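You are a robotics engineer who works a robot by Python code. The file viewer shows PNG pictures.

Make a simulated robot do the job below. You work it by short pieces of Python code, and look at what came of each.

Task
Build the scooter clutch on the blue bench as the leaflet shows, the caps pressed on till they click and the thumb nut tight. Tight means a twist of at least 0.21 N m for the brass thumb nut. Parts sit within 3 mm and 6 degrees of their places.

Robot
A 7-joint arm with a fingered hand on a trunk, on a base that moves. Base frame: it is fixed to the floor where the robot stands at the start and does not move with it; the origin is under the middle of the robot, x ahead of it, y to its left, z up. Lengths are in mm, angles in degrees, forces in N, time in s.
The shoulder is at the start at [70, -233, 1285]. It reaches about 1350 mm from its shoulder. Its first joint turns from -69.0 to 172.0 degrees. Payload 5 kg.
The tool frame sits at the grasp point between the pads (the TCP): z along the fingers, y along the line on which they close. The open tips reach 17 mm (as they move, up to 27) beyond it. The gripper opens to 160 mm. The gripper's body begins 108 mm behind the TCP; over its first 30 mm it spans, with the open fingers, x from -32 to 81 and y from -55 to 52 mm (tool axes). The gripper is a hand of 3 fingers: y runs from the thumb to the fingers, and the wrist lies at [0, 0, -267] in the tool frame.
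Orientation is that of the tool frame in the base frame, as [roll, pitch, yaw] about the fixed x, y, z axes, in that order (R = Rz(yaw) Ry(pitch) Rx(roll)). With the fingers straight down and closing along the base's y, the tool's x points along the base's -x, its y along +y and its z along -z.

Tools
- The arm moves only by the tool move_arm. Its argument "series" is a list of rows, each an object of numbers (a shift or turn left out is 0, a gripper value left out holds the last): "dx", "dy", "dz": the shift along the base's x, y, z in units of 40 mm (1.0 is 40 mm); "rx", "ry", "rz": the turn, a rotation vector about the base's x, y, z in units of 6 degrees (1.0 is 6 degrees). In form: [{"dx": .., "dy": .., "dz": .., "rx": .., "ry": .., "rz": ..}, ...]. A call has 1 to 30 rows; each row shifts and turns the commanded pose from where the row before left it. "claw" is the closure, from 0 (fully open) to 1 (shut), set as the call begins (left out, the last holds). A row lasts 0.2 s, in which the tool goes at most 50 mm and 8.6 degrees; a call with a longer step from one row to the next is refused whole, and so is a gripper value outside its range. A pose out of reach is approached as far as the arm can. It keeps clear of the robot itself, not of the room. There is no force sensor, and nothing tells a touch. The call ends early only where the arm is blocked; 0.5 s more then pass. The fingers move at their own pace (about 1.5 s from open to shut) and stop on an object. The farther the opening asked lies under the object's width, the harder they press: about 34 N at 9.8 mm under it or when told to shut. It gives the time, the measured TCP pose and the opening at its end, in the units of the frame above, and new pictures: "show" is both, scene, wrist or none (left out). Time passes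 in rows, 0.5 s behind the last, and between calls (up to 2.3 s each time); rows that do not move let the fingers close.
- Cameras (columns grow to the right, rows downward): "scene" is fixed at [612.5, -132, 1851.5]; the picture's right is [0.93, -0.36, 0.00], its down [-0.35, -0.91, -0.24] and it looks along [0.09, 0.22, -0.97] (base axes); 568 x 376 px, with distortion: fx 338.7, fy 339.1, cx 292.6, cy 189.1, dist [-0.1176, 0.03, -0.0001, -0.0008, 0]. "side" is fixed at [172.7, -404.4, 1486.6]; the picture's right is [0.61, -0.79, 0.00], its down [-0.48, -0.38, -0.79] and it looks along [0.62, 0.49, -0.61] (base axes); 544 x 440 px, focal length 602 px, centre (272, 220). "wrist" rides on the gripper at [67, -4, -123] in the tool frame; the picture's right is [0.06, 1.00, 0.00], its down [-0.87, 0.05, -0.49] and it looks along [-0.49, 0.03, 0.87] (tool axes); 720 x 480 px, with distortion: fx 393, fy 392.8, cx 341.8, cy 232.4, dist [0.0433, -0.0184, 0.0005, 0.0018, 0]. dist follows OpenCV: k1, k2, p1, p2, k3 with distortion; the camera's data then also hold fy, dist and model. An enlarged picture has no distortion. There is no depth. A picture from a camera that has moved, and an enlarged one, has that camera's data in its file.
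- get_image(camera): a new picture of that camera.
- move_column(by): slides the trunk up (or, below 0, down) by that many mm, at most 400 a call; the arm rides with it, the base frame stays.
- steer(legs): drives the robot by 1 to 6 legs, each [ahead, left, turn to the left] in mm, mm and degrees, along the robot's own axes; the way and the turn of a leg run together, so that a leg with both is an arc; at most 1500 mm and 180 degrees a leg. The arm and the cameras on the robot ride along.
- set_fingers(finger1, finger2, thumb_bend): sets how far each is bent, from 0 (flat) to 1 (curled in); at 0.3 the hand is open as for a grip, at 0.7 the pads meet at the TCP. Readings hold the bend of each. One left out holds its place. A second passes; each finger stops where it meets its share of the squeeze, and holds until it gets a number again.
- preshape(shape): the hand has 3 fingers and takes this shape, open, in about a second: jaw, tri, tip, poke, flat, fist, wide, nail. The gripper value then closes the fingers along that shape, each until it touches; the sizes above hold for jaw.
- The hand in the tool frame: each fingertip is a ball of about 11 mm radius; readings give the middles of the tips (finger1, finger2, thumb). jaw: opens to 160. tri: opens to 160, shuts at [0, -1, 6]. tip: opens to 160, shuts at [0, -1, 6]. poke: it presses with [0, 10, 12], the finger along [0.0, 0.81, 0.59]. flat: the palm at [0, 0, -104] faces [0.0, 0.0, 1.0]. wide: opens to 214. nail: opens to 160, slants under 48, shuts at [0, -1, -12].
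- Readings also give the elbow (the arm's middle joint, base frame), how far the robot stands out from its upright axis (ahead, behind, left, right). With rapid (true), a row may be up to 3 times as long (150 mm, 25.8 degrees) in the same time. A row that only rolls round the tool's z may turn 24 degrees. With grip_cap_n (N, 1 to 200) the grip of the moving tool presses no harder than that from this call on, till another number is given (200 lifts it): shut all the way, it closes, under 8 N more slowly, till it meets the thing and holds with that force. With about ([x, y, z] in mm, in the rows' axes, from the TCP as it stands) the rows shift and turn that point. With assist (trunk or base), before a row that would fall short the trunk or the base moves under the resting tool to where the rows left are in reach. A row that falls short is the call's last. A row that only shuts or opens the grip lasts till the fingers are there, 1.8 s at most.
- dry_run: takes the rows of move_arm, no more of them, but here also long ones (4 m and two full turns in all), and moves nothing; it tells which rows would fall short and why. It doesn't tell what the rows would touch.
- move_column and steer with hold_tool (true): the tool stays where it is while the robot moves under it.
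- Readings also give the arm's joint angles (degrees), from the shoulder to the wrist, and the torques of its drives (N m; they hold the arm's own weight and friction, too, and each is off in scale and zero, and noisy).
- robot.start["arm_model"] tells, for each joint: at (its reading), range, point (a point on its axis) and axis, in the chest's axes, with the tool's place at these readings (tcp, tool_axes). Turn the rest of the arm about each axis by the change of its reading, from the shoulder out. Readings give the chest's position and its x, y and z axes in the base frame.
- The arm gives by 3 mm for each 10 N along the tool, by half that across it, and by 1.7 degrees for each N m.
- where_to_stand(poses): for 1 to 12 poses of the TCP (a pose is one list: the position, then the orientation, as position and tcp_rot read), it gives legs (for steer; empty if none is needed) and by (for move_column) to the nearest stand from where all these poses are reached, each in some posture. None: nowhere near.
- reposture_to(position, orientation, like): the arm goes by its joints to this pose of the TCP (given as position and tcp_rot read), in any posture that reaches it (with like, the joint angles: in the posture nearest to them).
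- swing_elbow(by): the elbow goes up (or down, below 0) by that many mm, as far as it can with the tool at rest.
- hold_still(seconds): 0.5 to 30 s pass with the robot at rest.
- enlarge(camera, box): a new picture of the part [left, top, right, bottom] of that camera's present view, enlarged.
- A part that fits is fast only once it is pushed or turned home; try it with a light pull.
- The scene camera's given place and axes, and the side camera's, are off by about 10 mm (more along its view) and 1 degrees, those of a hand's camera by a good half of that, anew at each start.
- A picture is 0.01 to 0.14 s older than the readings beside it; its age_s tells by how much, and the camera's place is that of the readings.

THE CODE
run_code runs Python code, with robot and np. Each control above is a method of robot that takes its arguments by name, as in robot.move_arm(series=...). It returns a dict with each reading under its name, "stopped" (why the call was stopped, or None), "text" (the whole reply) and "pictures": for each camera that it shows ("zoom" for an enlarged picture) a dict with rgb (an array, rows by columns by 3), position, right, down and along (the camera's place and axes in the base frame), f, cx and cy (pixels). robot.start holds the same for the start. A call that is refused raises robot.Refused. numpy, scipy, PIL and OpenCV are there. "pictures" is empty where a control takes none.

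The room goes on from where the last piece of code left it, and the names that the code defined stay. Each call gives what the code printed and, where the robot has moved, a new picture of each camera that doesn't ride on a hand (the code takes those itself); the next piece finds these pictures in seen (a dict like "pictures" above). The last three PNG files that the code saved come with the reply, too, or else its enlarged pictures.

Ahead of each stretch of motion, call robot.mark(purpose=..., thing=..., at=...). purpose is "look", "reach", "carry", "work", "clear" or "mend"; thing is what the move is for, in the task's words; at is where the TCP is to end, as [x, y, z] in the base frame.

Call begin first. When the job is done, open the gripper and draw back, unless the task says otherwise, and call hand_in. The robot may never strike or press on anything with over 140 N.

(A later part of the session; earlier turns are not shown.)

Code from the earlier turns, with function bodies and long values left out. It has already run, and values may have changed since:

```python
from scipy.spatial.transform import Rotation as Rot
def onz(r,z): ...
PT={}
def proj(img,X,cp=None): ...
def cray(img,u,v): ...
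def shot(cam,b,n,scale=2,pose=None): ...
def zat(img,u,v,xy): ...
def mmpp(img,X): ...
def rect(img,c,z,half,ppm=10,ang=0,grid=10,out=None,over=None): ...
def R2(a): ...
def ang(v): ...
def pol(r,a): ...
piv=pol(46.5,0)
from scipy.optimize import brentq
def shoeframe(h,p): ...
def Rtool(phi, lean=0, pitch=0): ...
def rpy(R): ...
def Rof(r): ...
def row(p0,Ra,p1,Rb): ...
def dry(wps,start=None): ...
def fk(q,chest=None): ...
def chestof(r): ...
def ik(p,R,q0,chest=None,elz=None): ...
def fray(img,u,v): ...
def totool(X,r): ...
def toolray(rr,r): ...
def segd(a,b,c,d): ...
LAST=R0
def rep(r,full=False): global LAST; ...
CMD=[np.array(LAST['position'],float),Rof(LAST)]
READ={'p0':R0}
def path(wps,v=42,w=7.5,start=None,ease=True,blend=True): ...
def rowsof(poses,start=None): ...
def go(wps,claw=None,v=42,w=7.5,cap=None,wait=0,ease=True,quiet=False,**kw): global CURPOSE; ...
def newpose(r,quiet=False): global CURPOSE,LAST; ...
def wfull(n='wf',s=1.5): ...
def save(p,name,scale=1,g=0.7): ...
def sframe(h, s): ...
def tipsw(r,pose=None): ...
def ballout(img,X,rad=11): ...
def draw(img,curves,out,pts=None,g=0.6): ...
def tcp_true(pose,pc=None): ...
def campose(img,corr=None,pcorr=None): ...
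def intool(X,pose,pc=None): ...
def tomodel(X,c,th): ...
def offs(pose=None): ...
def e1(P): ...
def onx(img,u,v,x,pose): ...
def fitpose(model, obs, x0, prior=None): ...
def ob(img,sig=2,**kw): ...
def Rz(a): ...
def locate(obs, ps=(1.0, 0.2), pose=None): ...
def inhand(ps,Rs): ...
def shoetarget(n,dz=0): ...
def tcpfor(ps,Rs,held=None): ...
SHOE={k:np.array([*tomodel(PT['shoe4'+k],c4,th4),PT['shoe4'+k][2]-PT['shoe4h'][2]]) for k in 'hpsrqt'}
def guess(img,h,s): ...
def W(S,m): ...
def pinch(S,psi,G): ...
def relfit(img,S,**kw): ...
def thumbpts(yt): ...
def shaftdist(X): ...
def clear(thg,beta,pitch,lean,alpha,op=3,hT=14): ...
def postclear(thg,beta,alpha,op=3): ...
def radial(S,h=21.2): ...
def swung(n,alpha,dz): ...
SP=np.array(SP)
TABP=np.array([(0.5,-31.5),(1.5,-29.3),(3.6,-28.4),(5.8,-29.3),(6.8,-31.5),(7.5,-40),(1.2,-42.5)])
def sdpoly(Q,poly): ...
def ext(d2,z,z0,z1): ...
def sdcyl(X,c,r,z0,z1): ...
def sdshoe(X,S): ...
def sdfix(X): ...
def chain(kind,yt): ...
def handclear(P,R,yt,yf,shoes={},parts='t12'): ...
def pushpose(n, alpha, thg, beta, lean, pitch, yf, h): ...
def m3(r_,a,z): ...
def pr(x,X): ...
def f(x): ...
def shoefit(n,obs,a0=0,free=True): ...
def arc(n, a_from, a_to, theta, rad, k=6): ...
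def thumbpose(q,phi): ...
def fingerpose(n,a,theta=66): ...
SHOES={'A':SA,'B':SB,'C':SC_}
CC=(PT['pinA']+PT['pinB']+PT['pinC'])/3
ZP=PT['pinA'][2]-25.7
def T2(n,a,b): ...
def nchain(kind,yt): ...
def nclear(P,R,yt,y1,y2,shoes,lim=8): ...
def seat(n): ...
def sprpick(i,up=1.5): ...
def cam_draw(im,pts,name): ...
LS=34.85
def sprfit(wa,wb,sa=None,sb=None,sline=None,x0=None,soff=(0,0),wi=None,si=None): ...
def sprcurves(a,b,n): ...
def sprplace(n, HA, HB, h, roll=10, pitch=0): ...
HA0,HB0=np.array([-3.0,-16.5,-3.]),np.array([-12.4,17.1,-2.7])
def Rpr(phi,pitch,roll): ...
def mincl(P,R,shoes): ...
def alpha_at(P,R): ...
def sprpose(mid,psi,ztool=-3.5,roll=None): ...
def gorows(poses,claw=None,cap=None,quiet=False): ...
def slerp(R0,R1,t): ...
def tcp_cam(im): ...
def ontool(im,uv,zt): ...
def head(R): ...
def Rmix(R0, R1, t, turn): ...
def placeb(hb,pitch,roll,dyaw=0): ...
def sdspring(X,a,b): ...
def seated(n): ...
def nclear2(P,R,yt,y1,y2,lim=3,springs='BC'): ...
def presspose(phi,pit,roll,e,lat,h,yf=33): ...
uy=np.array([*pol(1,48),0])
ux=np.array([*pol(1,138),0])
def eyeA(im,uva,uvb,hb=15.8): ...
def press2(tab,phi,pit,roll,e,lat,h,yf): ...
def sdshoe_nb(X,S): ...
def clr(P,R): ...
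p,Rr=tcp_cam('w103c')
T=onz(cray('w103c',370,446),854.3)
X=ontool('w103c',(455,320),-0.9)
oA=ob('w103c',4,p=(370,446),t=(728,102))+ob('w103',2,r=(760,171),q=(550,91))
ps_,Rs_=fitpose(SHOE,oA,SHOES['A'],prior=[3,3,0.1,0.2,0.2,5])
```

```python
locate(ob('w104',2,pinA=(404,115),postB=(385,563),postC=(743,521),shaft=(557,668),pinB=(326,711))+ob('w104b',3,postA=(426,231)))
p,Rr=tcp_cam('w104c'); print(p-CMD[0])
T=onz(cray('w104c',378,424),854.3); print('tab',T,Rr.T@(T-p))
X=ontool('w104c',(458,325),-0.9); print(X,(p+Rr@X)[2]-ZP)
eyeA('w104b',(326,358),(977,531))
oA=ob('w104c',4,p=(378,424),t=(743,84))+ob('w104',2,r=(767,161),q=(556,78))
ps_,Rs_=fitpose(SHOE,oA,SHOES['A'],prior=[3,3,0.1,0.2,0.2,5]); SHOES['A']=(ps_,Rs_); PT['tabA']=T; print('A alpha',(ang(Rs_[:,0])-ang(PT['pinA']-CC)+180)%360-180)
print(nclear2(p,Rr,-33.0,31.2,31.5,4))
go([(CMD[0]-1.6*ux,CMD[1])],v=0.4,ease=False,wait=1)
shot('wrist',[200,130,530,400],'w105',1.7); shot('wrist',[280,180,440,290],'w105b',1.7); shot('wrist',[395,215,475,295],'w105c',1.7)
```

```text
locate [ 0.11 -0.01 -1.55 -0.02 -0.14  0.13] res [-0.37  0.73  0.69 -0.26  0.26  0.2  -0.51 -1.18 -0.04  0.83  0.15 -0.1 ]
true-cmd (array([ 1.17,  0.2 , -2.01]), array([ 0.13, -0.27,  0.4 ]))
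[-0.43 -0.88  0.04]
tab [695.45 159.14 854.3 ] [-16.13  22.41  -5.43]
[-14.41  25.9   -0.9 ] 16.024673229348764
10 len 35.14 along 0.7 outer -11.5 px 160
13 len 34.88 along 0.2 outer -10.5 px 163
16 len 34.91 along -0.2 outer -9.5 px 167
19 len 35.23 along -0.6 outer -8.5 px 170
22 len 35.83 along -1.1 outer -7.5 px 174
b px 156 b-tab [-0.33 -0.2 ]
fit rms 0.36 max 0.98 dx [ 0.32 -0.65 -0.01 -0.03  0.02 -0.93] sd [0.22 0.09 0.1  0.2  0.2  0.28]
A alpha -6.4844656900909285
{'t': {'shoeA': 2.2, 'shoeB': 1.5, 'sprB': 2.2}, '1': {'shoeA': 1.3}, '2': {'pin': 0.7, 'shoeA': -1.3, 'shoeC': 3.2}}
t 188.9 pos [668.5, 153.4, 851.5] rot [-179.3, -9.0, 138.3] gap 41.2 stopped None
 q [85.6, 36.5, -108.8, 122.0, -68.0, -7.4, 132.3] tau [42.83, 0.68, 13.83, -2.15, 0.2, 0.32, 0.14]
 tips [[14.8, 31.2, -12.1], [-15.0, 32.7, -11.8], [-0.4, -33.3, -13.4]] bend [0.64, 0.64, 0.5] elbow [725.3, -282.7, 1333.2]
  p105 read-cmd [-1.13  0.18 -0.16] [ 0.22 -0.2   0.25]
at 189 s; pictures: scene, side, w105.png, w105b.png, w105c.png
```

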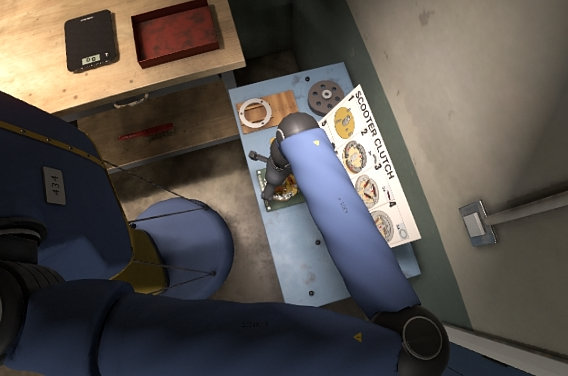

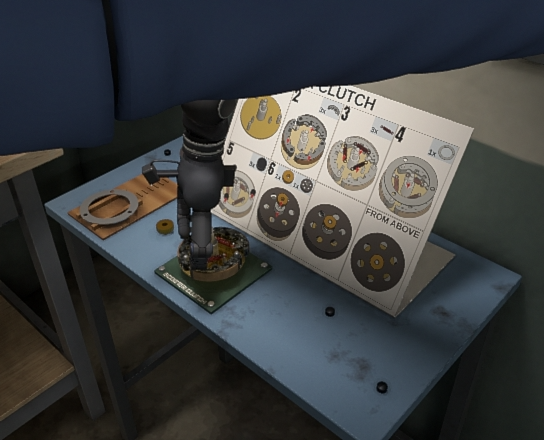

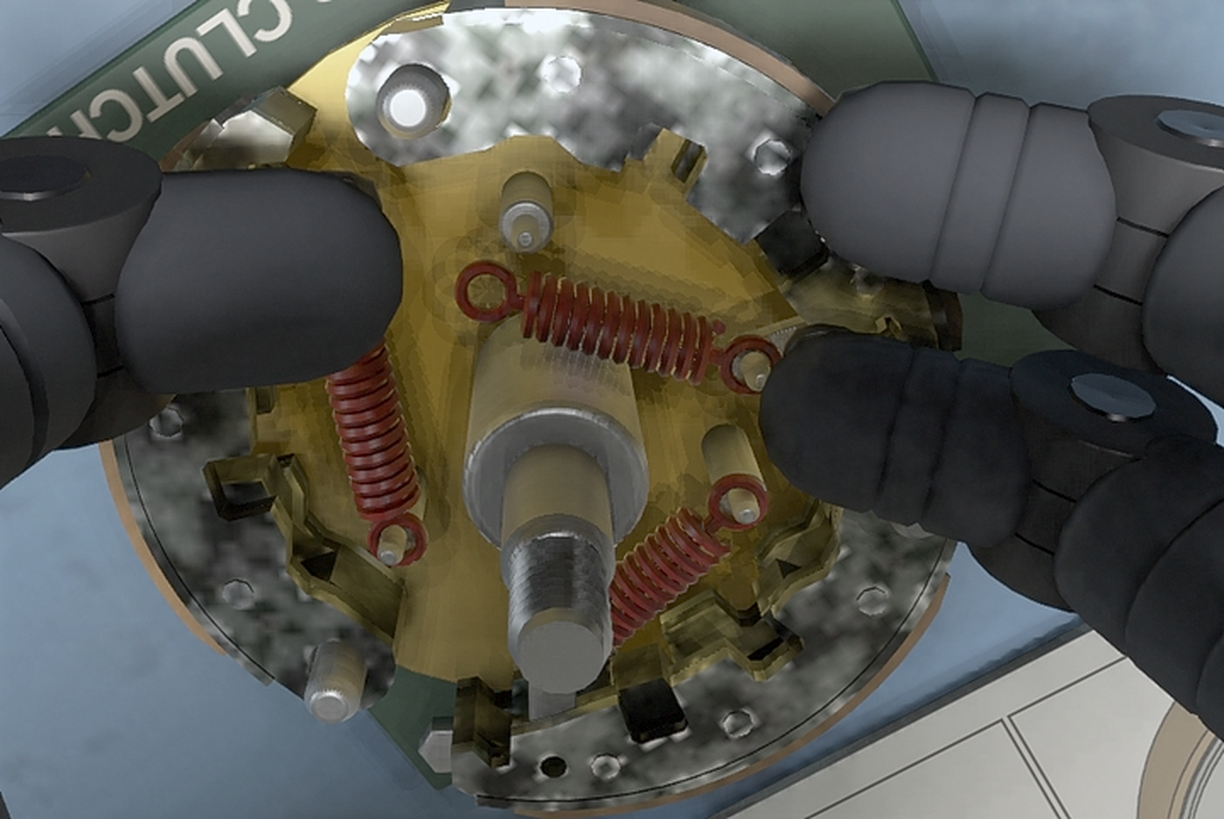

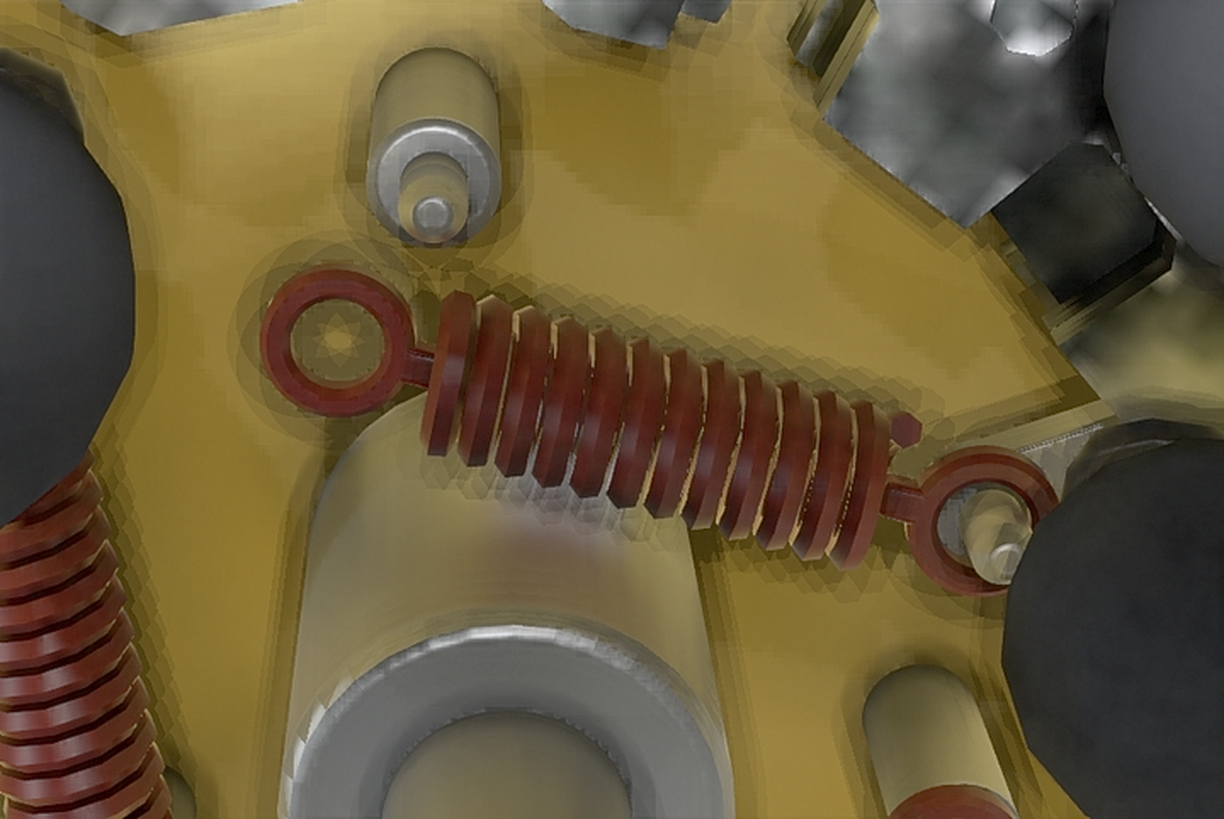

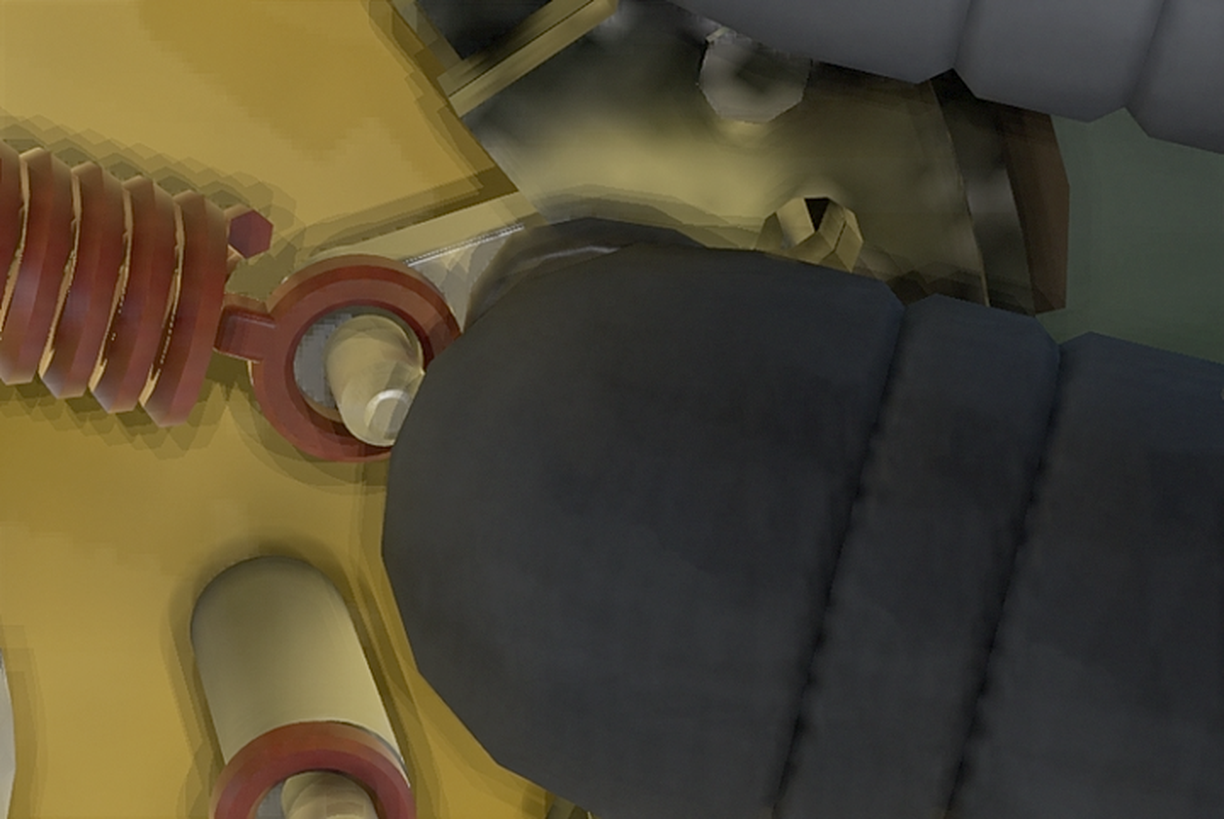

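```python
locate(ob('w105',2,pinA=(408,108),postB=(388,557),postC=(746,515),shaft=(560,659),pinB=(329,705))+ob('w105b',3,postA=(433,214)))
p,Rr=tcp_cam('w105c'); print(p-CMD[0])
oA=ob('w105c',4,p=(388,410),s=(814,243))+ob('w105',2,r=(772,156),q=(560,73))
ps_,Rs_=fitpose(SHOE,oA,SHOES['A'],prior=[3,3,0.1,0.2,0.2,5]); SHOES['A']=(ps_,Rs_); print('A alpha',(ang(Rs_[:,0])-ang(PT['pinA']-CC)+180)%360-180)
# how far can A swing before it meets B?
PB=np.array([W(SHOES['B'],q) for q in SP]); PBd=np.concatenate([np.linspace(PB[i],PB[(i+1)%len(PB)],6) for i in range(len(PB))])
for al in (60,70,80,90,100,110):
    S=swung('A',al,0); print(al,round(sdshoe(np.c_[PBd,np.full(len(PBd),ZP+9)],S).min(),1),(S[0]+S[1]@SHOE['p'])[:2])
def hang(al,rel=21,tilt=20):
    S=swung('A',al,-0.3); t=S[0]+S[1]@SHOE['p']; psi=ang(t-PT['pinA'])+rel; d=np.array([*pol(np.cos(np.radians(tilt)),psi),np.sin(np.radians(tilt))])
    b=np.array([t[0],t[1],ZP+17.0]); return S,b-d*LS,b,psi
def allclr(P,R,ys,S,a,b,skip=()):
    out={}
    for k,y in zip('t12',ys):
        C,Rr_=nchain(k,y); X=P+C@R.T; o=sdfix(X); o['A']=sdshoe(X,S); o['B']=sdshoe(X,SHOES['B']); o['C']=sdshoe(X,SHOES['C'])
        for n in 'BC': o['s'+n]=sdspring(X,*seated(n))
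        if a is not None: o['sA']=sdspring(X,a,b)
        for n,v in o.items():
            if k+n not in skip: out[k+n]=round(float((v-Rr_).min()),1)
    return dict(sorted(out.items(),key=lambda kv:kv[1])[:4])
# lane for the lengthwise grip
def lanepose(a,b,pit,roll,skew=16):
    psi=ang(b-a); u_=np.array([*pol(1,psi),0]); v_=np.array([-u_[1],u_[0],0])
    R=Rot.from_rotvec(v_*np.radians(pit)).as_matrix()@Rot.from_rotvec(u_*np.radians(roll)).as_matrix()@Rtool(psi+skew)
    return (a+b)/2-R@np.array([-8.4,-0.3,-3.6]),R
for al in (60,70,80,90):
    for rel in (21,35,50,70):
        S,a,b,psi=hang(al,rel); P,R=lanepose(a,b,-19,6)
        print(al,rel,round(psi),allclr(P,R,(-32,31,31),S,a,b,skip=('tsA','2sA')))
```

```text
locate [-0.06 -0.13 -0.7  -0.03 -0.1   0.14] res [-0.8   0.51  0.6  -0.35  0.25  0.12 -0.25 -0.86 -0.13  0.75  0.28  0.  ]
true-cmd (array([-1.19,  0.05, -0.86]), array([ 0.19, -0.29,  0.39]))
[-1.14 -0.25  0.22]
fit rms 0.33 max 0.73 dx [ 0.26 -0.03 -0.01  0.01  0.01 -0.02] sd [0.22 0.09 0.1  0.19 0.2  0.27]
A alpha -6.50723113472543
60 7.2 [652.58 199.95]
70 7.1 [643.24 200.81]
80 7.2 [633.88 200.04]
90 7.1 [624.81 197.65]
100 6.7 [616.28 193.73]
110 5.9 [608.57 188.38]
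60 21 101 {'tpost': -13.8, 'tshaft': -10.5, 'tsB': -8.7, 'tplate': -4.0}
60 35 115 {'tshaft': -14.9, 'tplate': -4.0, 'tsC': -2.9, 'tpost': -1.4}
60 50 130 {'tpost': -13.2, 'tsC': -11.5, 'tplate': -4.0, 'tC': -3.0}
60 70 150 {'tC': -13.6, 'tpin': -8.7, 'tplate': -4.0, '2A': -1.4}
70 21 111 {'tshaft': -16.7, 'tpost': -11.9, 'tplate': -4.0, '2A': -1.3}
70 35 125 {'tshaft': -10.3, 'tsC': -6.6, 'tplate': -4.0, 'tpost': -3.3}
70 50 140 {'tC': -9.4, 'tsC': -6.8, 'tpost': -5.9, 'tpin': -5.1}
70 70 160 {'tplate': -4.0, 'tC': -2.3, '2A': -1.4, '1A': -1.2}
80 21 121 {'tshaft': -22.2, 'tpost': -9.5, 'tplate': -4.0, '2A': -1.3}
80 35 135 {'tpost': -8.3, 'tsC': -7.3, 'tplate': -4.0, 'tshaft': -3.1}
80 50 150 {'tpin': -12.2, 'tC': -10.7, 'tplate': -4.0, '2A': -1.3}
80 70 170 {'tplate': -1.4, '2A': -1.4, '1A': -1.2, 'tC': 11.4}
90 21 131 {'tshaft': -15.5, 'tpost': -6.8, 'tplate': -4.0, '2A': -1.3}
90 35 145 {'tplate': -4.0, 'tpost': -2.3, 'tsC': -2.0, 'tC': -1.6}
90 50 160 {'tplate': -4.0, 'tC': -2.2, '2A': -1.3, 'tpin': -1.2}
90 70 180 {'2A': -1.4, '1A': -1.2, 'tplate': 3.7, '1pin': 15.3}
at 189 s; pictures: none, as the robot has not moved
```

```python
a=shot('wrist',None,'w0.png') if False else None
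```

```text
at 189 s; pictures: none, as the robot has not moved
```

```python
shot('wrist',[0,0,720,480],'q0.png',1.7); shot('side',[150,190,290,310],'q1.png',2); shot('scene',[0,0,568,376],'q2.png',2)
print(CMD[0], rpy(CMD[1]))
print(SHOE, SP, TABP, piv, LS, HA0, HB0)
```

```text
[669.63 153.22 851.66] [-179.   -9.  138.]
{'h': array([46.5,  0. ,  0. ]), 'p': array([  3.31, -32.14,   2.64]), 's': array([  4.95, -48.63,   0.02]), 'r': array([ 30.21, -38.78,   0.21]), 'q': array([ 45.6 , -17.06,   0.39]), 't': array([ 12.41, -47.65,   0.45])} [[ 54.7    0.  ]
 [ 54.08   3.14]
 [ 52.3    5.8 ]
 [ 49.64   7.58]
 [ 46.5    8.2 ]
 [ 43.36   7.58]
 [ 40.7    5.8 ]
 [ 38.92   3.14]
 [ 38.3    0.  ]
 [ 38.9   -6.  ]
 [ 40.   -11.  ]
 [ 36.4  -16.  ]
 [ 33.3  -20.5 ]
 [ 27.5  -27.5 ]
 [ 20.3  -33.3 ]
 [ 13.   -36.8 ]
 [ -1.4  -43.6 ]
 [ -6.4  -46.2 ]
 [ -9.8  -47.8 ]
 [ -9.3  -53.2 ]
 [ -5.8  -56.  ]
 [  0.   -57.4 ]
 [  6.11 -58.18]
 [ 14.18 -56.86]
 [ 21.95 -54.33]
 [ 29.3  -50.75]
 [ 36.02 -46.1 ]
 [ 41.94 -40.5 ]
 [ 46.92 -34.09]
 [ 50.86 -27.04]
 [ 53.56 -19.5 ]
 [ 54.95 -12.69]
 [ 54.69  -4.78]] [[  0.5 -31.5]
 [  1.5 -29.3]
 [  3.6 -28.4]
 [  5.8 -29.3]
 [  6.8 -31.5]
 [  7.5 -40. ]
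 [  1.2 -42.5]] [46.5  0. ] 34.85 [ -3.  -16.5  -3. ] [-12.4  17.1  -2.7]
at 189 s; pictures: q0.png.png, q1.png.png, q2.png.png
```

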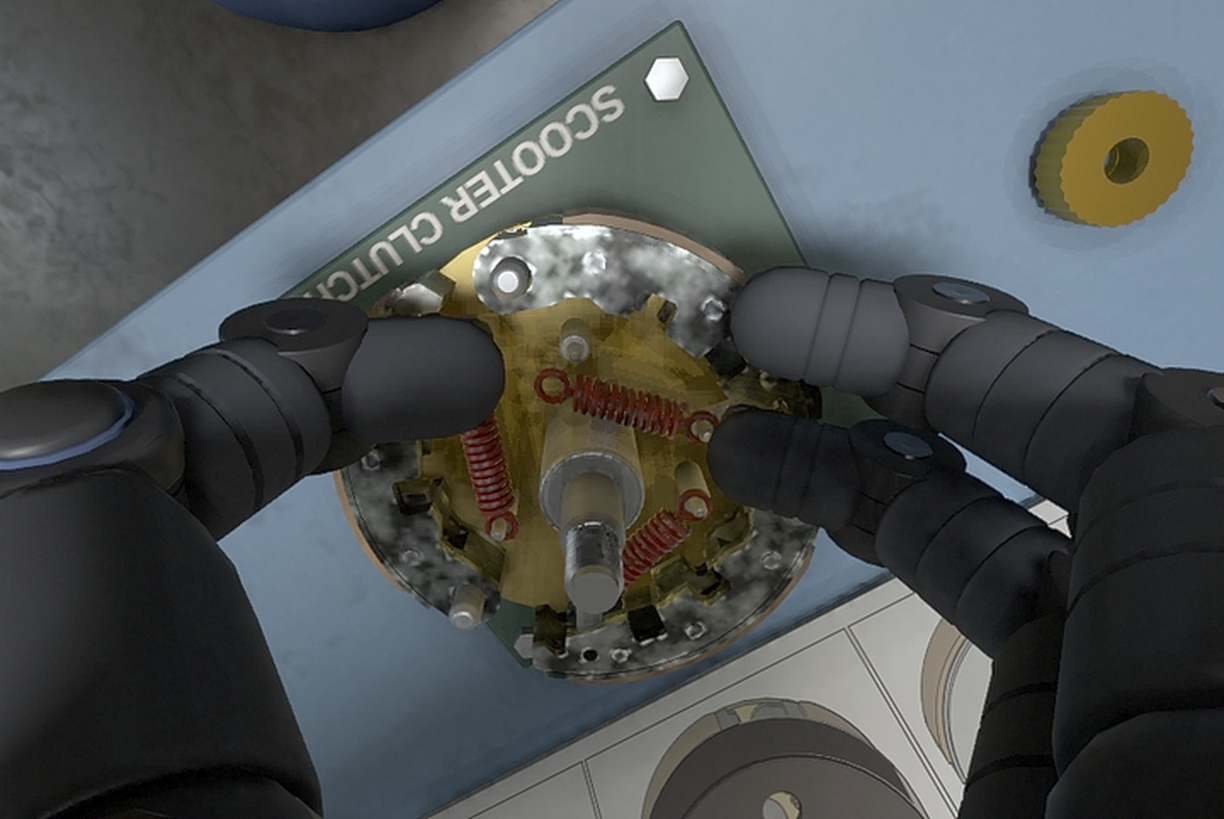

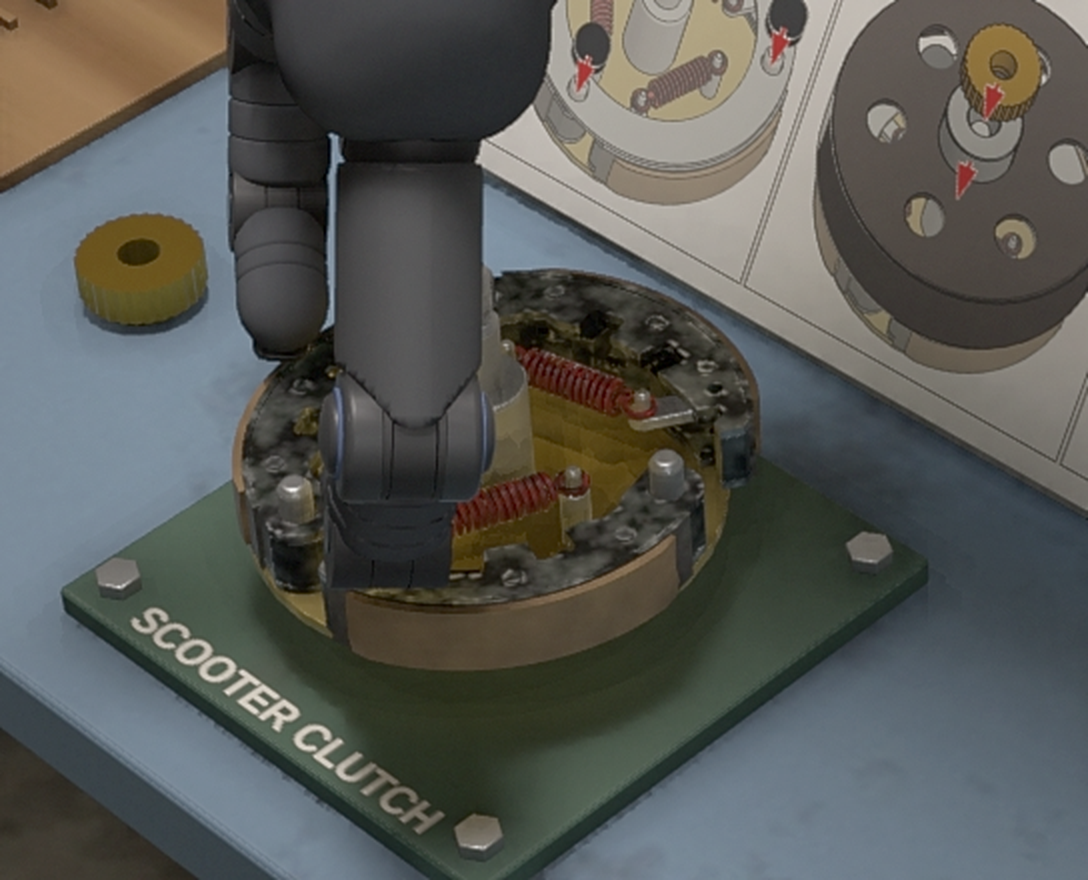

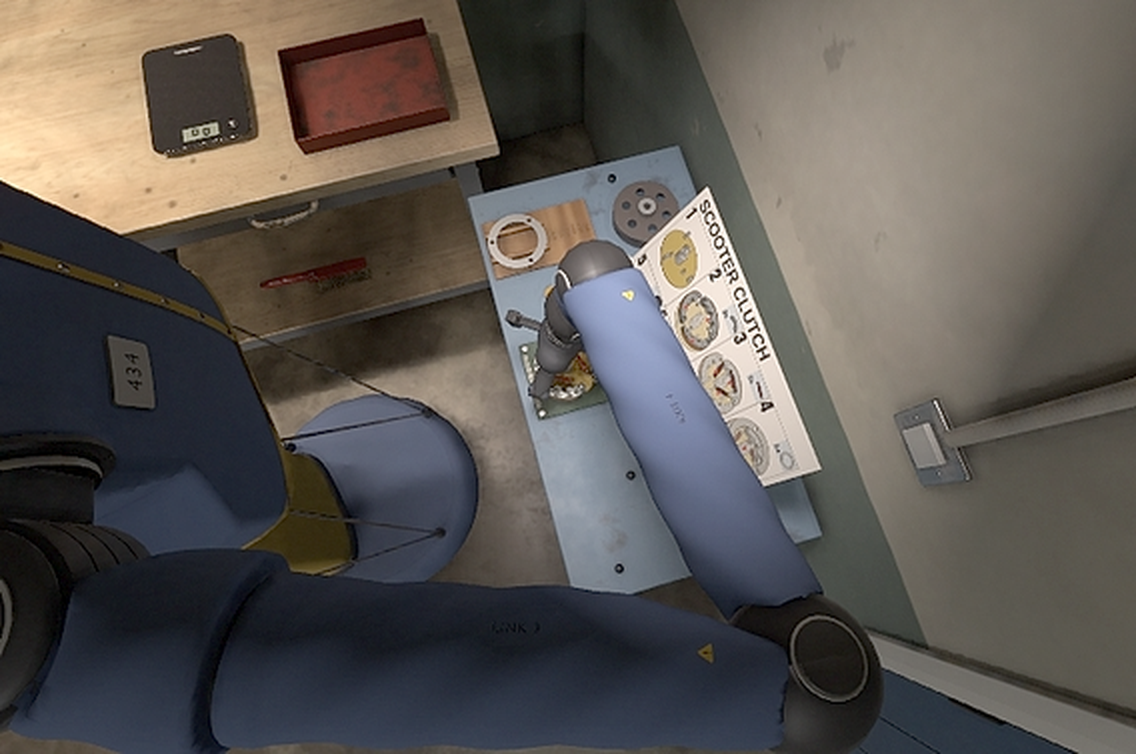

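```python
seen_=set()
for k,r in READ.items():
    key=(r['shape'],round(r['finger_gap']/3))
    if key in seen_: continue
    seen_.add(key); print(k,r['shape'],r['finger_gap'],r['fingertips'],r['bend'])
print({n:(S[0],rpy(S[1])) for n,S in SHOES.items()})
print(PT['postA'],PT['pinA'],CC,ZP)
```

```text
p0 jaw 159.9 [[15.0, 89.7, 7.6], [-14.7, 90.1, 6.6], [0.0, -92.2, 5.4]] [0.3, 0.3, 0.3]
p2 jaw 57.0 [[14.3, 32.8, 6.8], [-15.4, 33.1, 7.4], [0.5, -47.6, 4.7]] [0.59, 0.59, 0.53]
p3 jaw 35.1 [[14.3, 27.9, 6.1], [-15.0, 27.8, 5.5], [-0.4, -30.6, 5.1]] [0.61, 0.61, 0.61]
p4 tip 158.7 [[14.9, 88.0, 7.5], [-15.4, 88.3, 6.9], [0.2, -90.3, 5.9]] [0.31, 0.31, 0.32]
p5 tip 100.1 [[14.9, 60.6, 6.0], [-15.1, 61.8, 6.7], [0.2, -62.7, 5.7]] [0.45, 0.45, 0.45]
p6 tip 76.4 [[14.9, 50.2, 6.5], [-14.6, 38.8, 6.9], [-0.1, -55.6, 4.7]] [0.5, 0.56, 0.49]
p7 tip 32.7 [[14.5, 32.7, 6.2], [-15.3, 6.0, 5.7], [-0.1, -34.9, 4.6]] [0.59, 0.71, 0.58]
p9 tip 77.9 [[15.1, 50.7, 7.3], [-14.5, 41.1, 7.1], [-0.2, -53.6, 5.6]] [0.5, 0.54, 0.49]
p10 tip 62.7 [[15.3, 47.2, 6.1], [-15.5, 26.3, 4.9], [-0.4, -48.0, 5.6]] [0.52, 0.63, 0.52]
p11 tip 0.0 [[14.7, 10.3, 6.2], [-14.9, 5.7, 6.3], [-0.1, -12.6, 4.8]] [0.7, 0.71, 0.7]
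p13 fingers 70.9 [[15.2, 39.6, 6.2], [-14.9, 59.7, 5.5], [0.2, -45.1, 3.4]] [0.56, 0.45, 0.53]
p14 fingers 83.3 [[14.7, 46.7, 5.3], [-14.9, 59.7, 5.5], [0.0, -50.1, 4.3]] [0.52, 0.45, 0.51]
p16 tip 35.5 [[15.1, 27.7, 6.8], [-15.1, 28.0, 6.1], [-0.1, -29.9, 5.1]] [0.61, 0.61, 0.61]
p18 tip 15.6 [[15.2, 16.8, 6.0], [-14.2, 16.7, 5.7], [0.1, -19.4, 3.7]] [0.67, 0.67, 0.66]
p24 tip 19.0 [[14.7, 18.7, 6.2], [-15.3, 19.4, 6.0], [0.0, -21.3, 4.7]] [0.66, 0.65, 0.65]
p25 tip 21.1 [[14.4, 21.2, 5.1], [-15.0, 20.3, 6.0], [-0.3, -22.3, 4.0]] [0.65, 0.65, 0.65]
p36 tip 136.2 [[15.0, 79.1, 5.8], [-14.9, 78.5, 5.8], [-0.8, -81.3, 5.0]] [0.36, 0.36, 0.36]
p38 tip 136.7 [[15.0, 79.1, 5.8], [-14.9, 78.5, 5.8], [-0.4, -79.7, 5.0]] [0.36, 0.36, 0.36]
p41 tip 31.3 [[14.9, 24.9, 5.9], [-15.0, 25.2, 6.4], [1.0, -27.8, 5.5]] [0.63, 0.62, 0.62]
p61 nail 159.3 [[14.2, 91.5, 6.0], [-15.2, 91.6, 5.7], [0.1, -92.1, 4.3]] [0.3, 0.3, 0.31]
p62 nail 33.9 [[14.8, 26.7, -12.3], [-14.5, 26.6, -12.1], [-0.2, -29.9, -12.9]] [0.66, 0.66, 0.52]
p63 nail 47.3 [[15.4, 32.9, -11.1], [-15.5, 32.8, -12.0], [0.0, -34.3, -13.4]] [0.63, 0.63, 0.5]
p66 nail 27.2 [[15.5, 15.8, -12.1], [-14.7, 27.4, -11.9], [-0.2, -30.1, -12.4]] [0.72, 0.67, 0.5]
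p67 nail 17.7 [[14.7, 6.1, -12.6], [-15.2, 26.7, -11.4], [0.5, -24.7, -14.0]] [0.76, 0.66, 0.54]
p70 nail 44.8 [[15.6, 31.4, -12.5], [-15.3, 41.1, -4.2], [0.9, -31.2, -13.5]] [0.64, 0.57, 0.5]
p71 nail 40.6 [[15.6, 31.4, -12.5], [-15.0, 30.7, -11.8], [0.9, -31.2, -13.5]] [0.64, 0.64, 0.5]
p76 nail 30.2 [[15.2, 20.1, -11.8], [-15.7, 28.4, -11.9], [-0.3, -32.0, -13.1]] [0.71, 0.66, 0.51]
p82 nail 35.9 [[15.1, 27.5, -12.0], [-14.6, 28.1, -12.2], [-0.1, -29.8, -12.7]] [0.66, 0.66, 0.51]
p88 nail 11.0 [[14.5, 3.9, -12.9], [-15.0, 24.0, -10.8], [0.2, -21.8, -11.6]] [0.77, 0.69, 0.56]
{'A': (array([686.09, 128.19, 851.74]), array([  0.1 ,   0.16, 156.58])), 'B': (array([686.74, 133.52, 851.92]), array([  0.4 ,   0.21, -77.26])), 'C': (array([689.99, 130.39, 851.76]), array([ 0.15,  0.27, 47.94]))}
[663.89 147.09 853.99] [642.99 146.98 859.72] [687.2  133.53 859.75] 834.0207902825827
at 189 s; pictures: none, as the robot has not moved
```

```python
def jclr(P,R,yt,yf,S,a,b,parts='t12',skip=()):
    out={}
    for k in parts:
        C,Rr_=chain(k,yt if k=='t' else yf); X=P+C@R.T; o=sdfix(X); o['A']=sdshoe(X,S); o['B']=sdshoe(X,SHOES['B']); o['C']=sdshoe(X,SHOES['C'])
        for n in 'BC': o['s'+n]=sdspring(X,*seated(n))
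        if a is not None: o['sA']=sdspring(X,a,b)
        for n,v in o.items():
            if k+n not in skip: out[k+n]=round(float((v-Rr_).min()),1)
    return dict(sorted(out.items(),key=lambda kv:kv[1])[:5])
THJ=np.array([0,-57.3,5.])
S,a,b,psi=hang(-6.5,25,19.5); print(a,b,psi)
for th in (35,40,45,50):
  for h in (23,24.5,26):
    f=lambda r: sdshoe(np.array([[*W(S,pol(r,-th)),ZP+h]]),S)[0]-11.5
    r=brentq(f,20,38); q=np.array([*W(S,pol(r,-th)),ZP+h]); R=Rtool(118)
    print(th,h,round(r,1),q[:2],jclr(q-R@THJ,R,-57.3,55.7,S,a,b))
```

```text
[669.59 138.97 839.39] [695.4  159.3  851.02] 38.23621033603709
35 23 28.6 [670.67 152.87] {'tshaft': -4.4, 'tpost': -3.8, 'tsA': -1.7, 'tA': -0.0, 'tplate': 11.5}
35 24.5 29.5 [670.18 153.66] {'tshaft': -3.0, 'tpost': -2.9, 'tsA': -0.3, 'tA': -0.0, 'tpin': 12.9}
35 26 30.9 [669.49 154.79] {'tpost': -1.8, 'tshaft': -1.5, 'tA': -0.0, 'tsA': 1.3, 'tpin': 12.5}
40 23 28.5 [672.9 154. ] {'tshaft': -5.2, 'tsA': -2.4, 'tpost': -1.5, 'tA': -0.0, 'tplate': 11.5}
40 24.5 29.4 [672.48 154.83] {'tshaft': -3.8, 'tsA': -1.2, 'tpost': -0.7, 'tA': -0.0, 'tplate': 13.0}
40 26 30.8 [671.89 156.01] {'tshaft': -2.2, 'tA': -0.0, 'tpost': 0.3, 'tsA': 0.3, 'tplate': 14.5}
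45 23 28.6 [675.13 155.12] {'tshaft': -5.5, 'tsA': -2.9, 'tA': 0.0, 'tpost': 0.9, 'tplate': 11.5}
45 24.5 29.6 [674.78 155.99] {'tshaft': -4.2, 'tsA': -2.0, 'tA': -0.0, 'tpost': 1.6, 'tplate': 13.0}
45 26 30.9 [674.3  157.22] {'tshaft': -2.6, 'tsA': -0.7, 'tA': 0.0, 'tpost': 2.6, 'tplate': 14.5}
50 23 28.5 [677.53 155.78] {'tshaft': -5.9, 'tsA': -2.5, 'tA': -0.0, 'tpost': 3.2, 'tplate': 11.5}
50 24.5 29.4 [677.27 156.67] {'tshaft': -4.6, 'tsA': -2.4, 'tA': -0.0, 'tpost': 3.9, 'tplate': 13.0}
50 26 30.7 [676.89 157.93] {'tshaft': -2.9, 'tsA': -1.6, 'tA': -0.0, 'tpost': 4.8, 'tplate': 14.5}
at 189 s; pictures: none, as the robot has not moved
```

```python
def pocket(al,th,h,gap=0):
    S=swung('A',al,-0.3); f=lambda r: sdshoe(np.array([[*W(S,pol(r,-th)),ZP+h]]),S)[0]-11.5-gap
    r=brentq(f,20,39); return np.array([*W(S,pol(r,-th)),ZP+h])
q=pocket(-6.5,43,26); print(q)
for phi in (100,118,140,160):
  for pit,roll in ((0,0),(10,0),(18,0),(10,-10),(0,-15)):
    R=Rpr(phi,pit,roll); print(phi,pit,roll,jclr(q-R@THJ,R,-57.3,55.7,S,a,b))
```

```text
[673.33 156.74 860.02]
100 0 0 {'tshaft': -1.2, 'tA': -0.0, 'tsA': 0.8, 'tpost': 1.6, 'tplate': 14.5}
100 10 0 {'tA': -0.0, 'tpost': 1.6, 'tsA': 2.8, 'tshaft': 3.2, 'tplate': 14.5}
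100 18 0 {'tA': -0.0, 'tpost': 1.6, 'tshaft': 2.2, 'tsA': 2.8, 'tplate': 14.5}
100 10 -10 {'tA': -0.0, 'tpost': 1.6, 'tshaft': 2.8, 'tsA': 2.8, 'tplate': 14.5}
100 0 -15 {'tA': -0.0, 'tpost': 1.6, 'tsA': 1.6, 'tshaft': 1.7, 'tplate': 14.5}
118 0 0 {'tshaft': -2.5, 'tsA': -0.3, 'tA': -0.0, 'tpost': 1.6, 'tplate': 14.5}
118 10 0 {'tA': -0.0, 'tsA': 1.5, 'tpost': 1.6, 'tshaft': 3.9, 'tplate': 14.5}
118 18 0 {'tA': -0.0, 'tpost': 1.6, 'tsA': 2.8, 'tshaft': 3.2, 'tplate': 14.5}
118 10 -10 {'tA': -0.0, 'tpost': 1.6, 'tsA': 2.0, 'tshaft': 4.0, 'tplate': 14.5}
118 0 -15 {'tA': -0.0, 'tsA': 0.4, 'tshaft': 1.2, 'tpost': 1.6, 'tplate': 14.5}
140 0 0 {'tshaft': -1.4, 'tsA': -0.6, 'tA': -0.0, 'tpost': 1.6, 'tplate': 14.5}
140 10 0 {'tA': -0.0, 'tsA': 0.2, 'tpost': 1.6, 'tshaft': 3.2, 'tplate': 14.5}
140 18 0 {'tA': -0.0, 'tsA': 1.5, 'tpost': 1.6, 'tshaft': 2.3, 'tplate': 14.5}
140 10 -10 {'tA': -0.0, 'tsA': 0.8, 'tpost': 1.6, 'tshaft': 3.2, 'tplate': 14.5}
140 0 -15 {'tshaft': -4.2, 'tA': -0.0, 'tsA': 0.0, 'tpost': 1.6, 'tplate': 14.5}
160 0 0 {'tshaft': -0.5, 'tA': -0.0, 'tsA': 0.0, 'tpost': 1.6, 'tplate': 14.5}
160 10 0 {'tA': -0.0, 'tsA': 0.7, 'tpost': 1.6, 'tshaft': 2.0, 'tplate': 14.5}
160 18 0 {'tA': -0.0, 'tsA': 1.5, 'tpost': 1.6, 'tshaft': 3.4, 'tplate': 14.5}
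160 10 -10 {'tA': -0.0, 'tshaft': 0.6, 'tsA': 0.7, 'tpost': 1.6, 'tplate': 14.5}
160 0 -15 {'tshaft': -6.6, 'tsA': -0.9, 'tA': -0.0, 'tpost': 1.6, 'tplate': 14.5}
at 189 s; pictures: none, as the robot has not moved
```

```python
Rq=Rpr(110,12,0); q=pocket(-6.5,43,26,0.5)
hov=q+np.array([-2,5,17])-Rq@THJ
p0,R0=CMD[0].copy(),CMD[1].copy()
w1=[(p0+[-3,3,38],R0)]
w2=[(p0*0.35+hov*0.65+[-8,6,30],slerp(R0,Rq,0.55)),(hov,Rq)]
print(hov)
for P,R in path(w2,start=w1[-1]):
    print(P,head(R).round(0) if hasattr(head(R),'round') else head(R),jclr(P,R,-57.3,55.7,S,a,b),allclr(P,R,(-33,32,32),S,a,b))
dry(w1+w2)
```

```text
[652.09 214.73 870.  ]
[665.04 160.4  890.04] 51.0 {'2A': 20.8, 'tB': 23.0, '2pin': 24.4, '2C': 26.7, 'tpin': 29.0} {'tshaft': 24.7, '2shaft': 27.3, 'tpin': 31.7, '2A': 33.2}
[661.85 168.76 890.8 ] 58.0 {'tB': 24.4, 'tpin': 26.6, '2A': 26.6, 'tA': 30.3, 'tsB': 31.7} {'tshaft': 25.6, 'tpin': 32.2, '2A': 36.0, 'tpost': 38.4}
[658.66 177.12 891.56] 65.0 {'tpin': 24.3, 'tB': 26.0, 'tA': 29.2, 'tsB': 31.9, 'tshaft': 34.3} {'tshaft': 27.6, 'tpin': 33.5, '2A': 37.1, 'tpost': 39.6}
[655.47 185.48 892.33] 71.0 {'tpin': 22.8, 'tB': 27.8, 'tA': 29.0, 'tshaft': 31.6, 'tsB': 32.8} {'tshaft': 30.1, 'tpin': 36.0, '2A': 40.9, 'tpost': 42.2}
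[652.28 193.83 893.09] 78.0 {'tpin': 22.5, 'tshaft': 29.7, 'tA': 30.0, 'tB': 30.1, 'tpost': 34.2} {'tshaft': 29.4, 'tpin': 39.2, 'tA': 43.7, 'tpost': 46.1}
[650.39 200.52 891.58] 85.0 {'tpin': 21.7, 'tshaft': 25.7, 'tA': 29.7, 'tB': 30.9, 'tpost': 31.1} {'tshaft': 26.3, 'tpin': 40.6, 'tA': 42.9, 'tpost': 47.9}
[650.83 204.21 885.97] 91.0 {'tshaft': 17.8, 'tpin': 17.9, 'tpost': 24.5, 'tA': 25.5, 'tB': 27.5} {'tshaft': 19.6, 'tA': 38.0, 'tpin': 38.1, 'tpost': 44.4}
[651.27 207.91 880.37] 98.0 {'tshaft': 10.7, 'tpin': 16.5, 'tpost': 19.2, 'tA': 21.8, 'tB': 25.8} {'tshaft': 14.9, 'tA': 33.1, 'tpin': 36.6, 'tpost': 41.1}
[651.71 211.6  874.76] 104.0 {'tshaft': 9.1, 'tpost': 15.8, 'tA': 17.7, 'tpin': 18.1, 'tsA': 23.4} {'tshaft': 14.9, 'tA': 28.7, 'tpin': 34.3, 'tpost': 38.7}
[651.98 213.81 871.4 ] 108.0 {'tshaft': 9.0, 'tA': 15.1, 'tpost': 15.2, 'tsA': 19.8, 'tpin': 20.4} {'tshaft': 17.6, 'tA': 26.3, 'tpin': 33.6, 'tpost': 37.5}
[652.09 214.73 870.  ] 110.0 {'tshaft': 9.1, 'tA': 14.0, 'tpost': 15.4, 'tsA': 18.2, 'tpin': 21.7} {'tshaft': 18.6, 'tA': 25.5, 'tpin': 33.7, 'tpost': 36.7}
every row is in reach
fingertips at the last pose, as now bent (base frame): [[626.0, 241.0, 874.0], [654.0, 252.0, 874.0], [662.0, 187.0, 888.0]]
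at 189 s; pictures: scene, side
```

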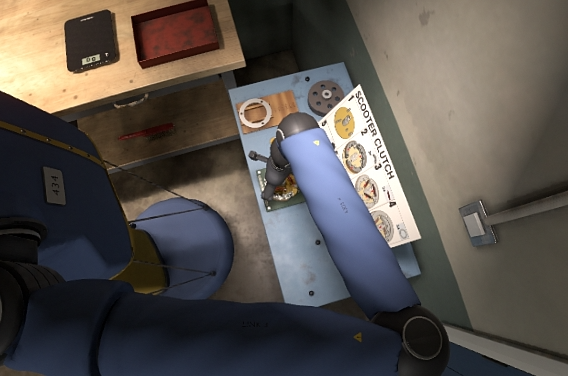

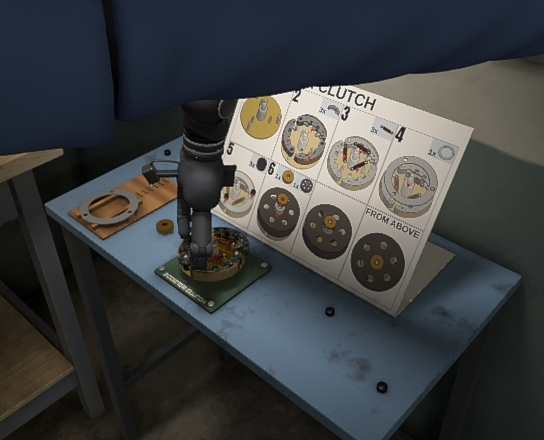

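```python
robot.mark(purpose='mend',thing='spring',at=[float(x) for x in hov])
gorows([(p0+[0,0,z],R0) for z in (1.5,3.5,6,10)]+[(p0+[-1,1,20],R0),(p0+[-3,3,34],R0)],quiet=True)
go(w2,claw=1-90/160,cap=30,wait=2)
shot('wrist',[0,0,720,480],'r0',1.7); shot('side',[150,190,290,310],'r1',2)
print(LAST['fingertips'])
```

```text
p106 read-cmd [-0.23 -0.42 -1.46] [0.2  0.22 0.2 ]
t 193.4 pos [651.5, 214.3, 868.2] rot [-167.9, 0.0, -160.1] gap 90.2 stopped None
 q [97.3, 11.3, -121.3, 122.0, -73.0, -8.0, 96.0] tau [47.07, 0.82, 14.2, -3.49, -0.6, 0.32, 0.08]
 tips [[15.1, 55.4, 6.7], [-15.3, 55.6, 6.9], [-0.1, -56.9, 5.4]] bend [0.47, 0.47, 0.48] elbow [780.1, -43.9, 1435.6]
  p107 read-cmd [-0.59 -0.43 -1.8 ] [-0.09 -0.03 -0.1 ]
[[15.1, 55.4, 6.7], [-15.3, 55.6, 6.9], [-0.1, -56.9, 5.4]]
at 193 s; pictures: scene, side, r0.png, r1.png
```

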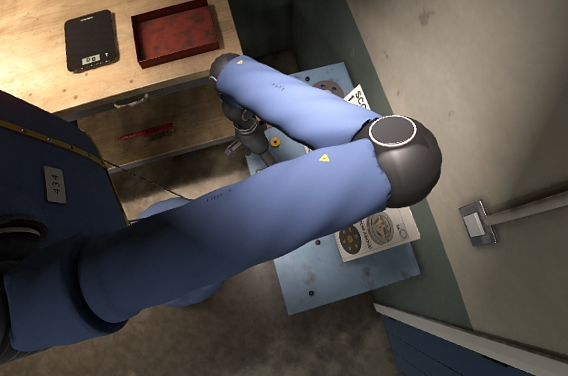

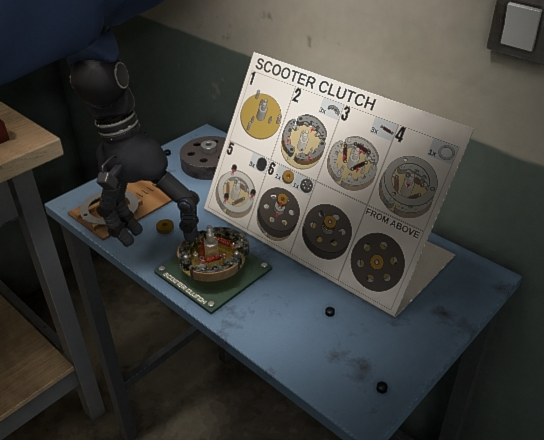

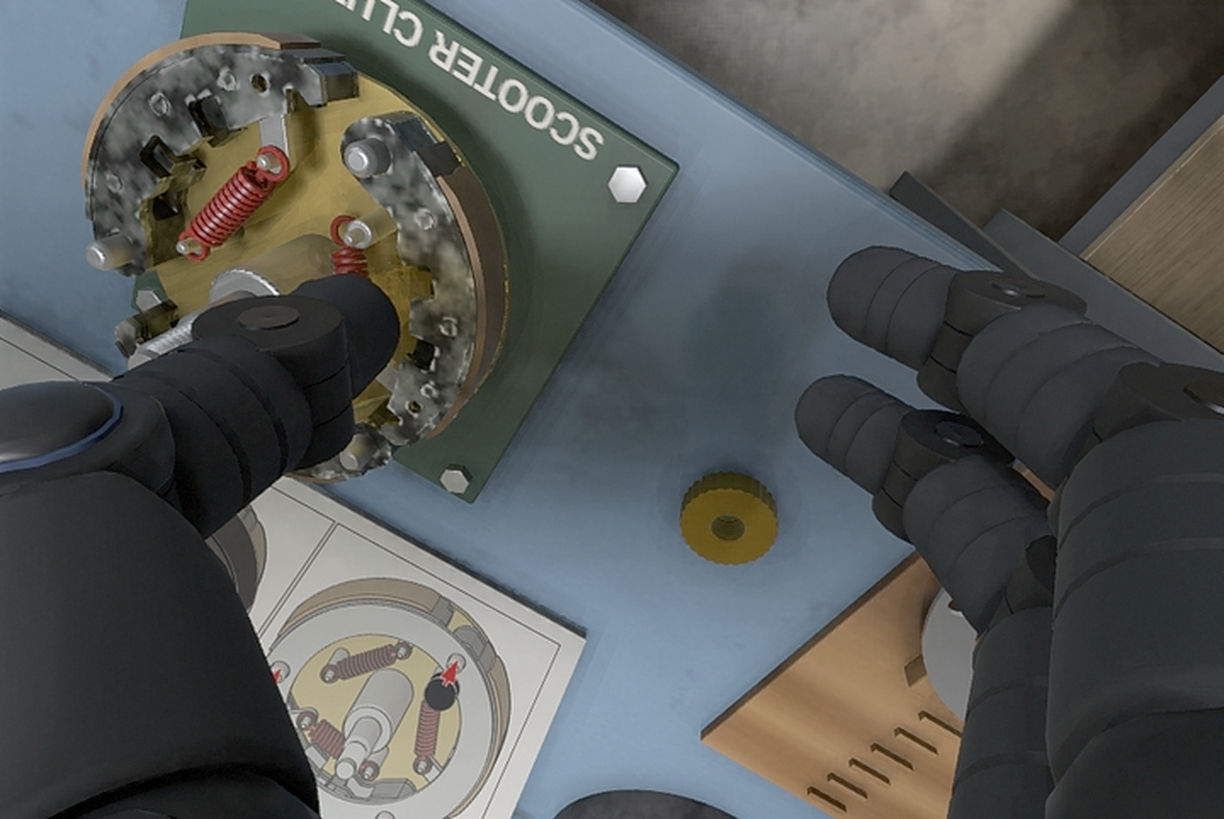

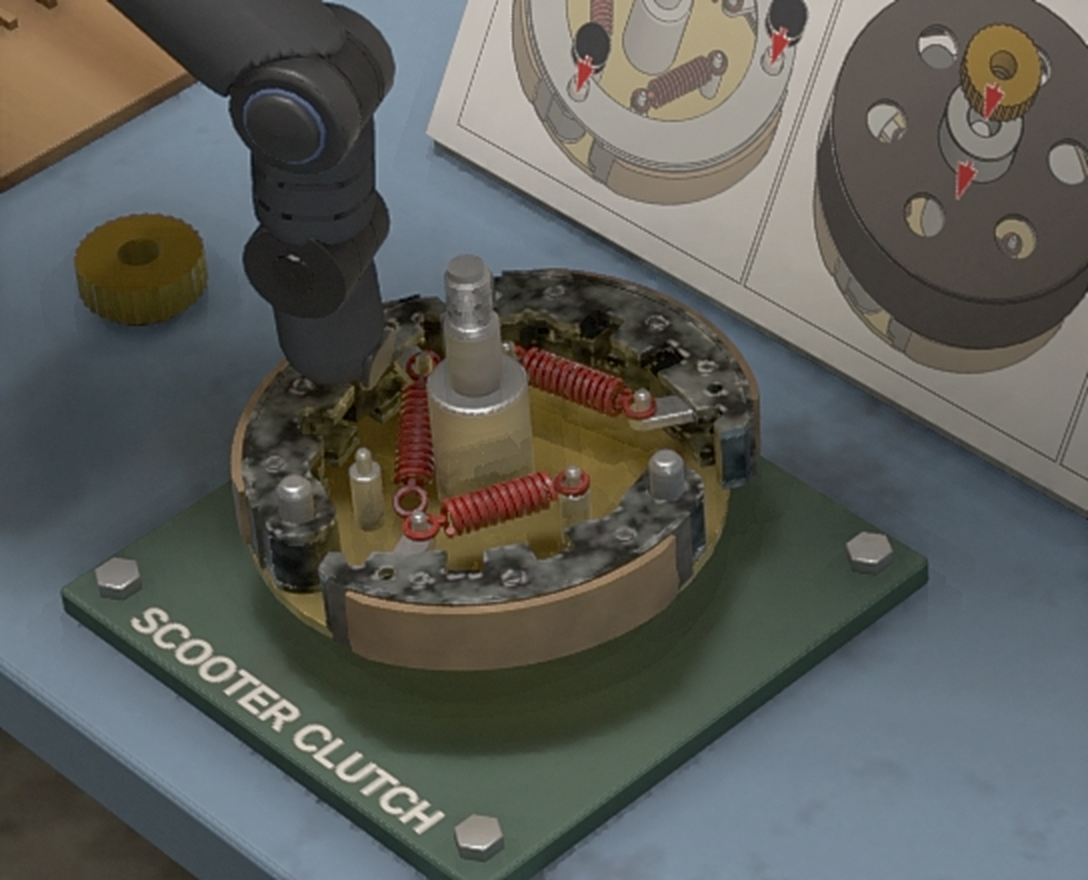

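```python
shot('wrist',[30,10,330,300],'r2',1.7)
draw('r2',[], 'r2d.png', pts=[PT[k] for k in ('pinA','pinB','pinC','postA','postB')])
print([ (k,proj('r2',PT[k]).round(0)) for k in ('pinA','pinB','pinC','postA','postB')])
print([k for k in PT])
```

```text
[('pinA', array([675., 240.])), ('pinB', array([247., 398.])), ('pinC', array([666., 731.])), ('postA', array([662., 370.])), ('postB', array([389., 383.]))]
['boardNE', 'boardNW', 'boardSE', 'boardSW', 'boltNE', 'boltNW', 'boltSE', 'boltSW', 'dh1', 'dh2', 'dh3', 'dh4', 'dh5', 'dh6', 'hub', 'leafS', 'nut', 'pinA', 'pinB', 'pinC', 'postA', 'postB', 'postC', 'ringh1', 'ringh2', 'ringh3', 'shaft', 'shoe1h', 'shoe1p', 'shoe1s', 'shoe2h', 'shoe2p', 'shoe2s', 'shoe3h', 'shoe3p', 'shoe3s', 'spr1a', 'spr1b', 'spr2a', 'spr2b', 'spr3a', 'spr3b', 'leafN', 'leafTN', 'leafTS', 'tabNE', 'tabNW', 'tabSE', 'tabSW', 'shoe2q', 'shoe2r', 'shoe4h', 'shoe4p', 'shoe4r', 'shoe4s', 'hf1', 'hf1d', 'hf1m', 'hf2', 'hth', 'hthd', 'hthm', 'shoe4q', 'shoe4t', 'shoe5h', 'shoe5p', 'shoe5q', 'shoe5r', 'shoe5s', 'shoe5t', 'tabC', 'tabB', 'tabA']
at 193 s; pictures: r2.png, r2d.png
```

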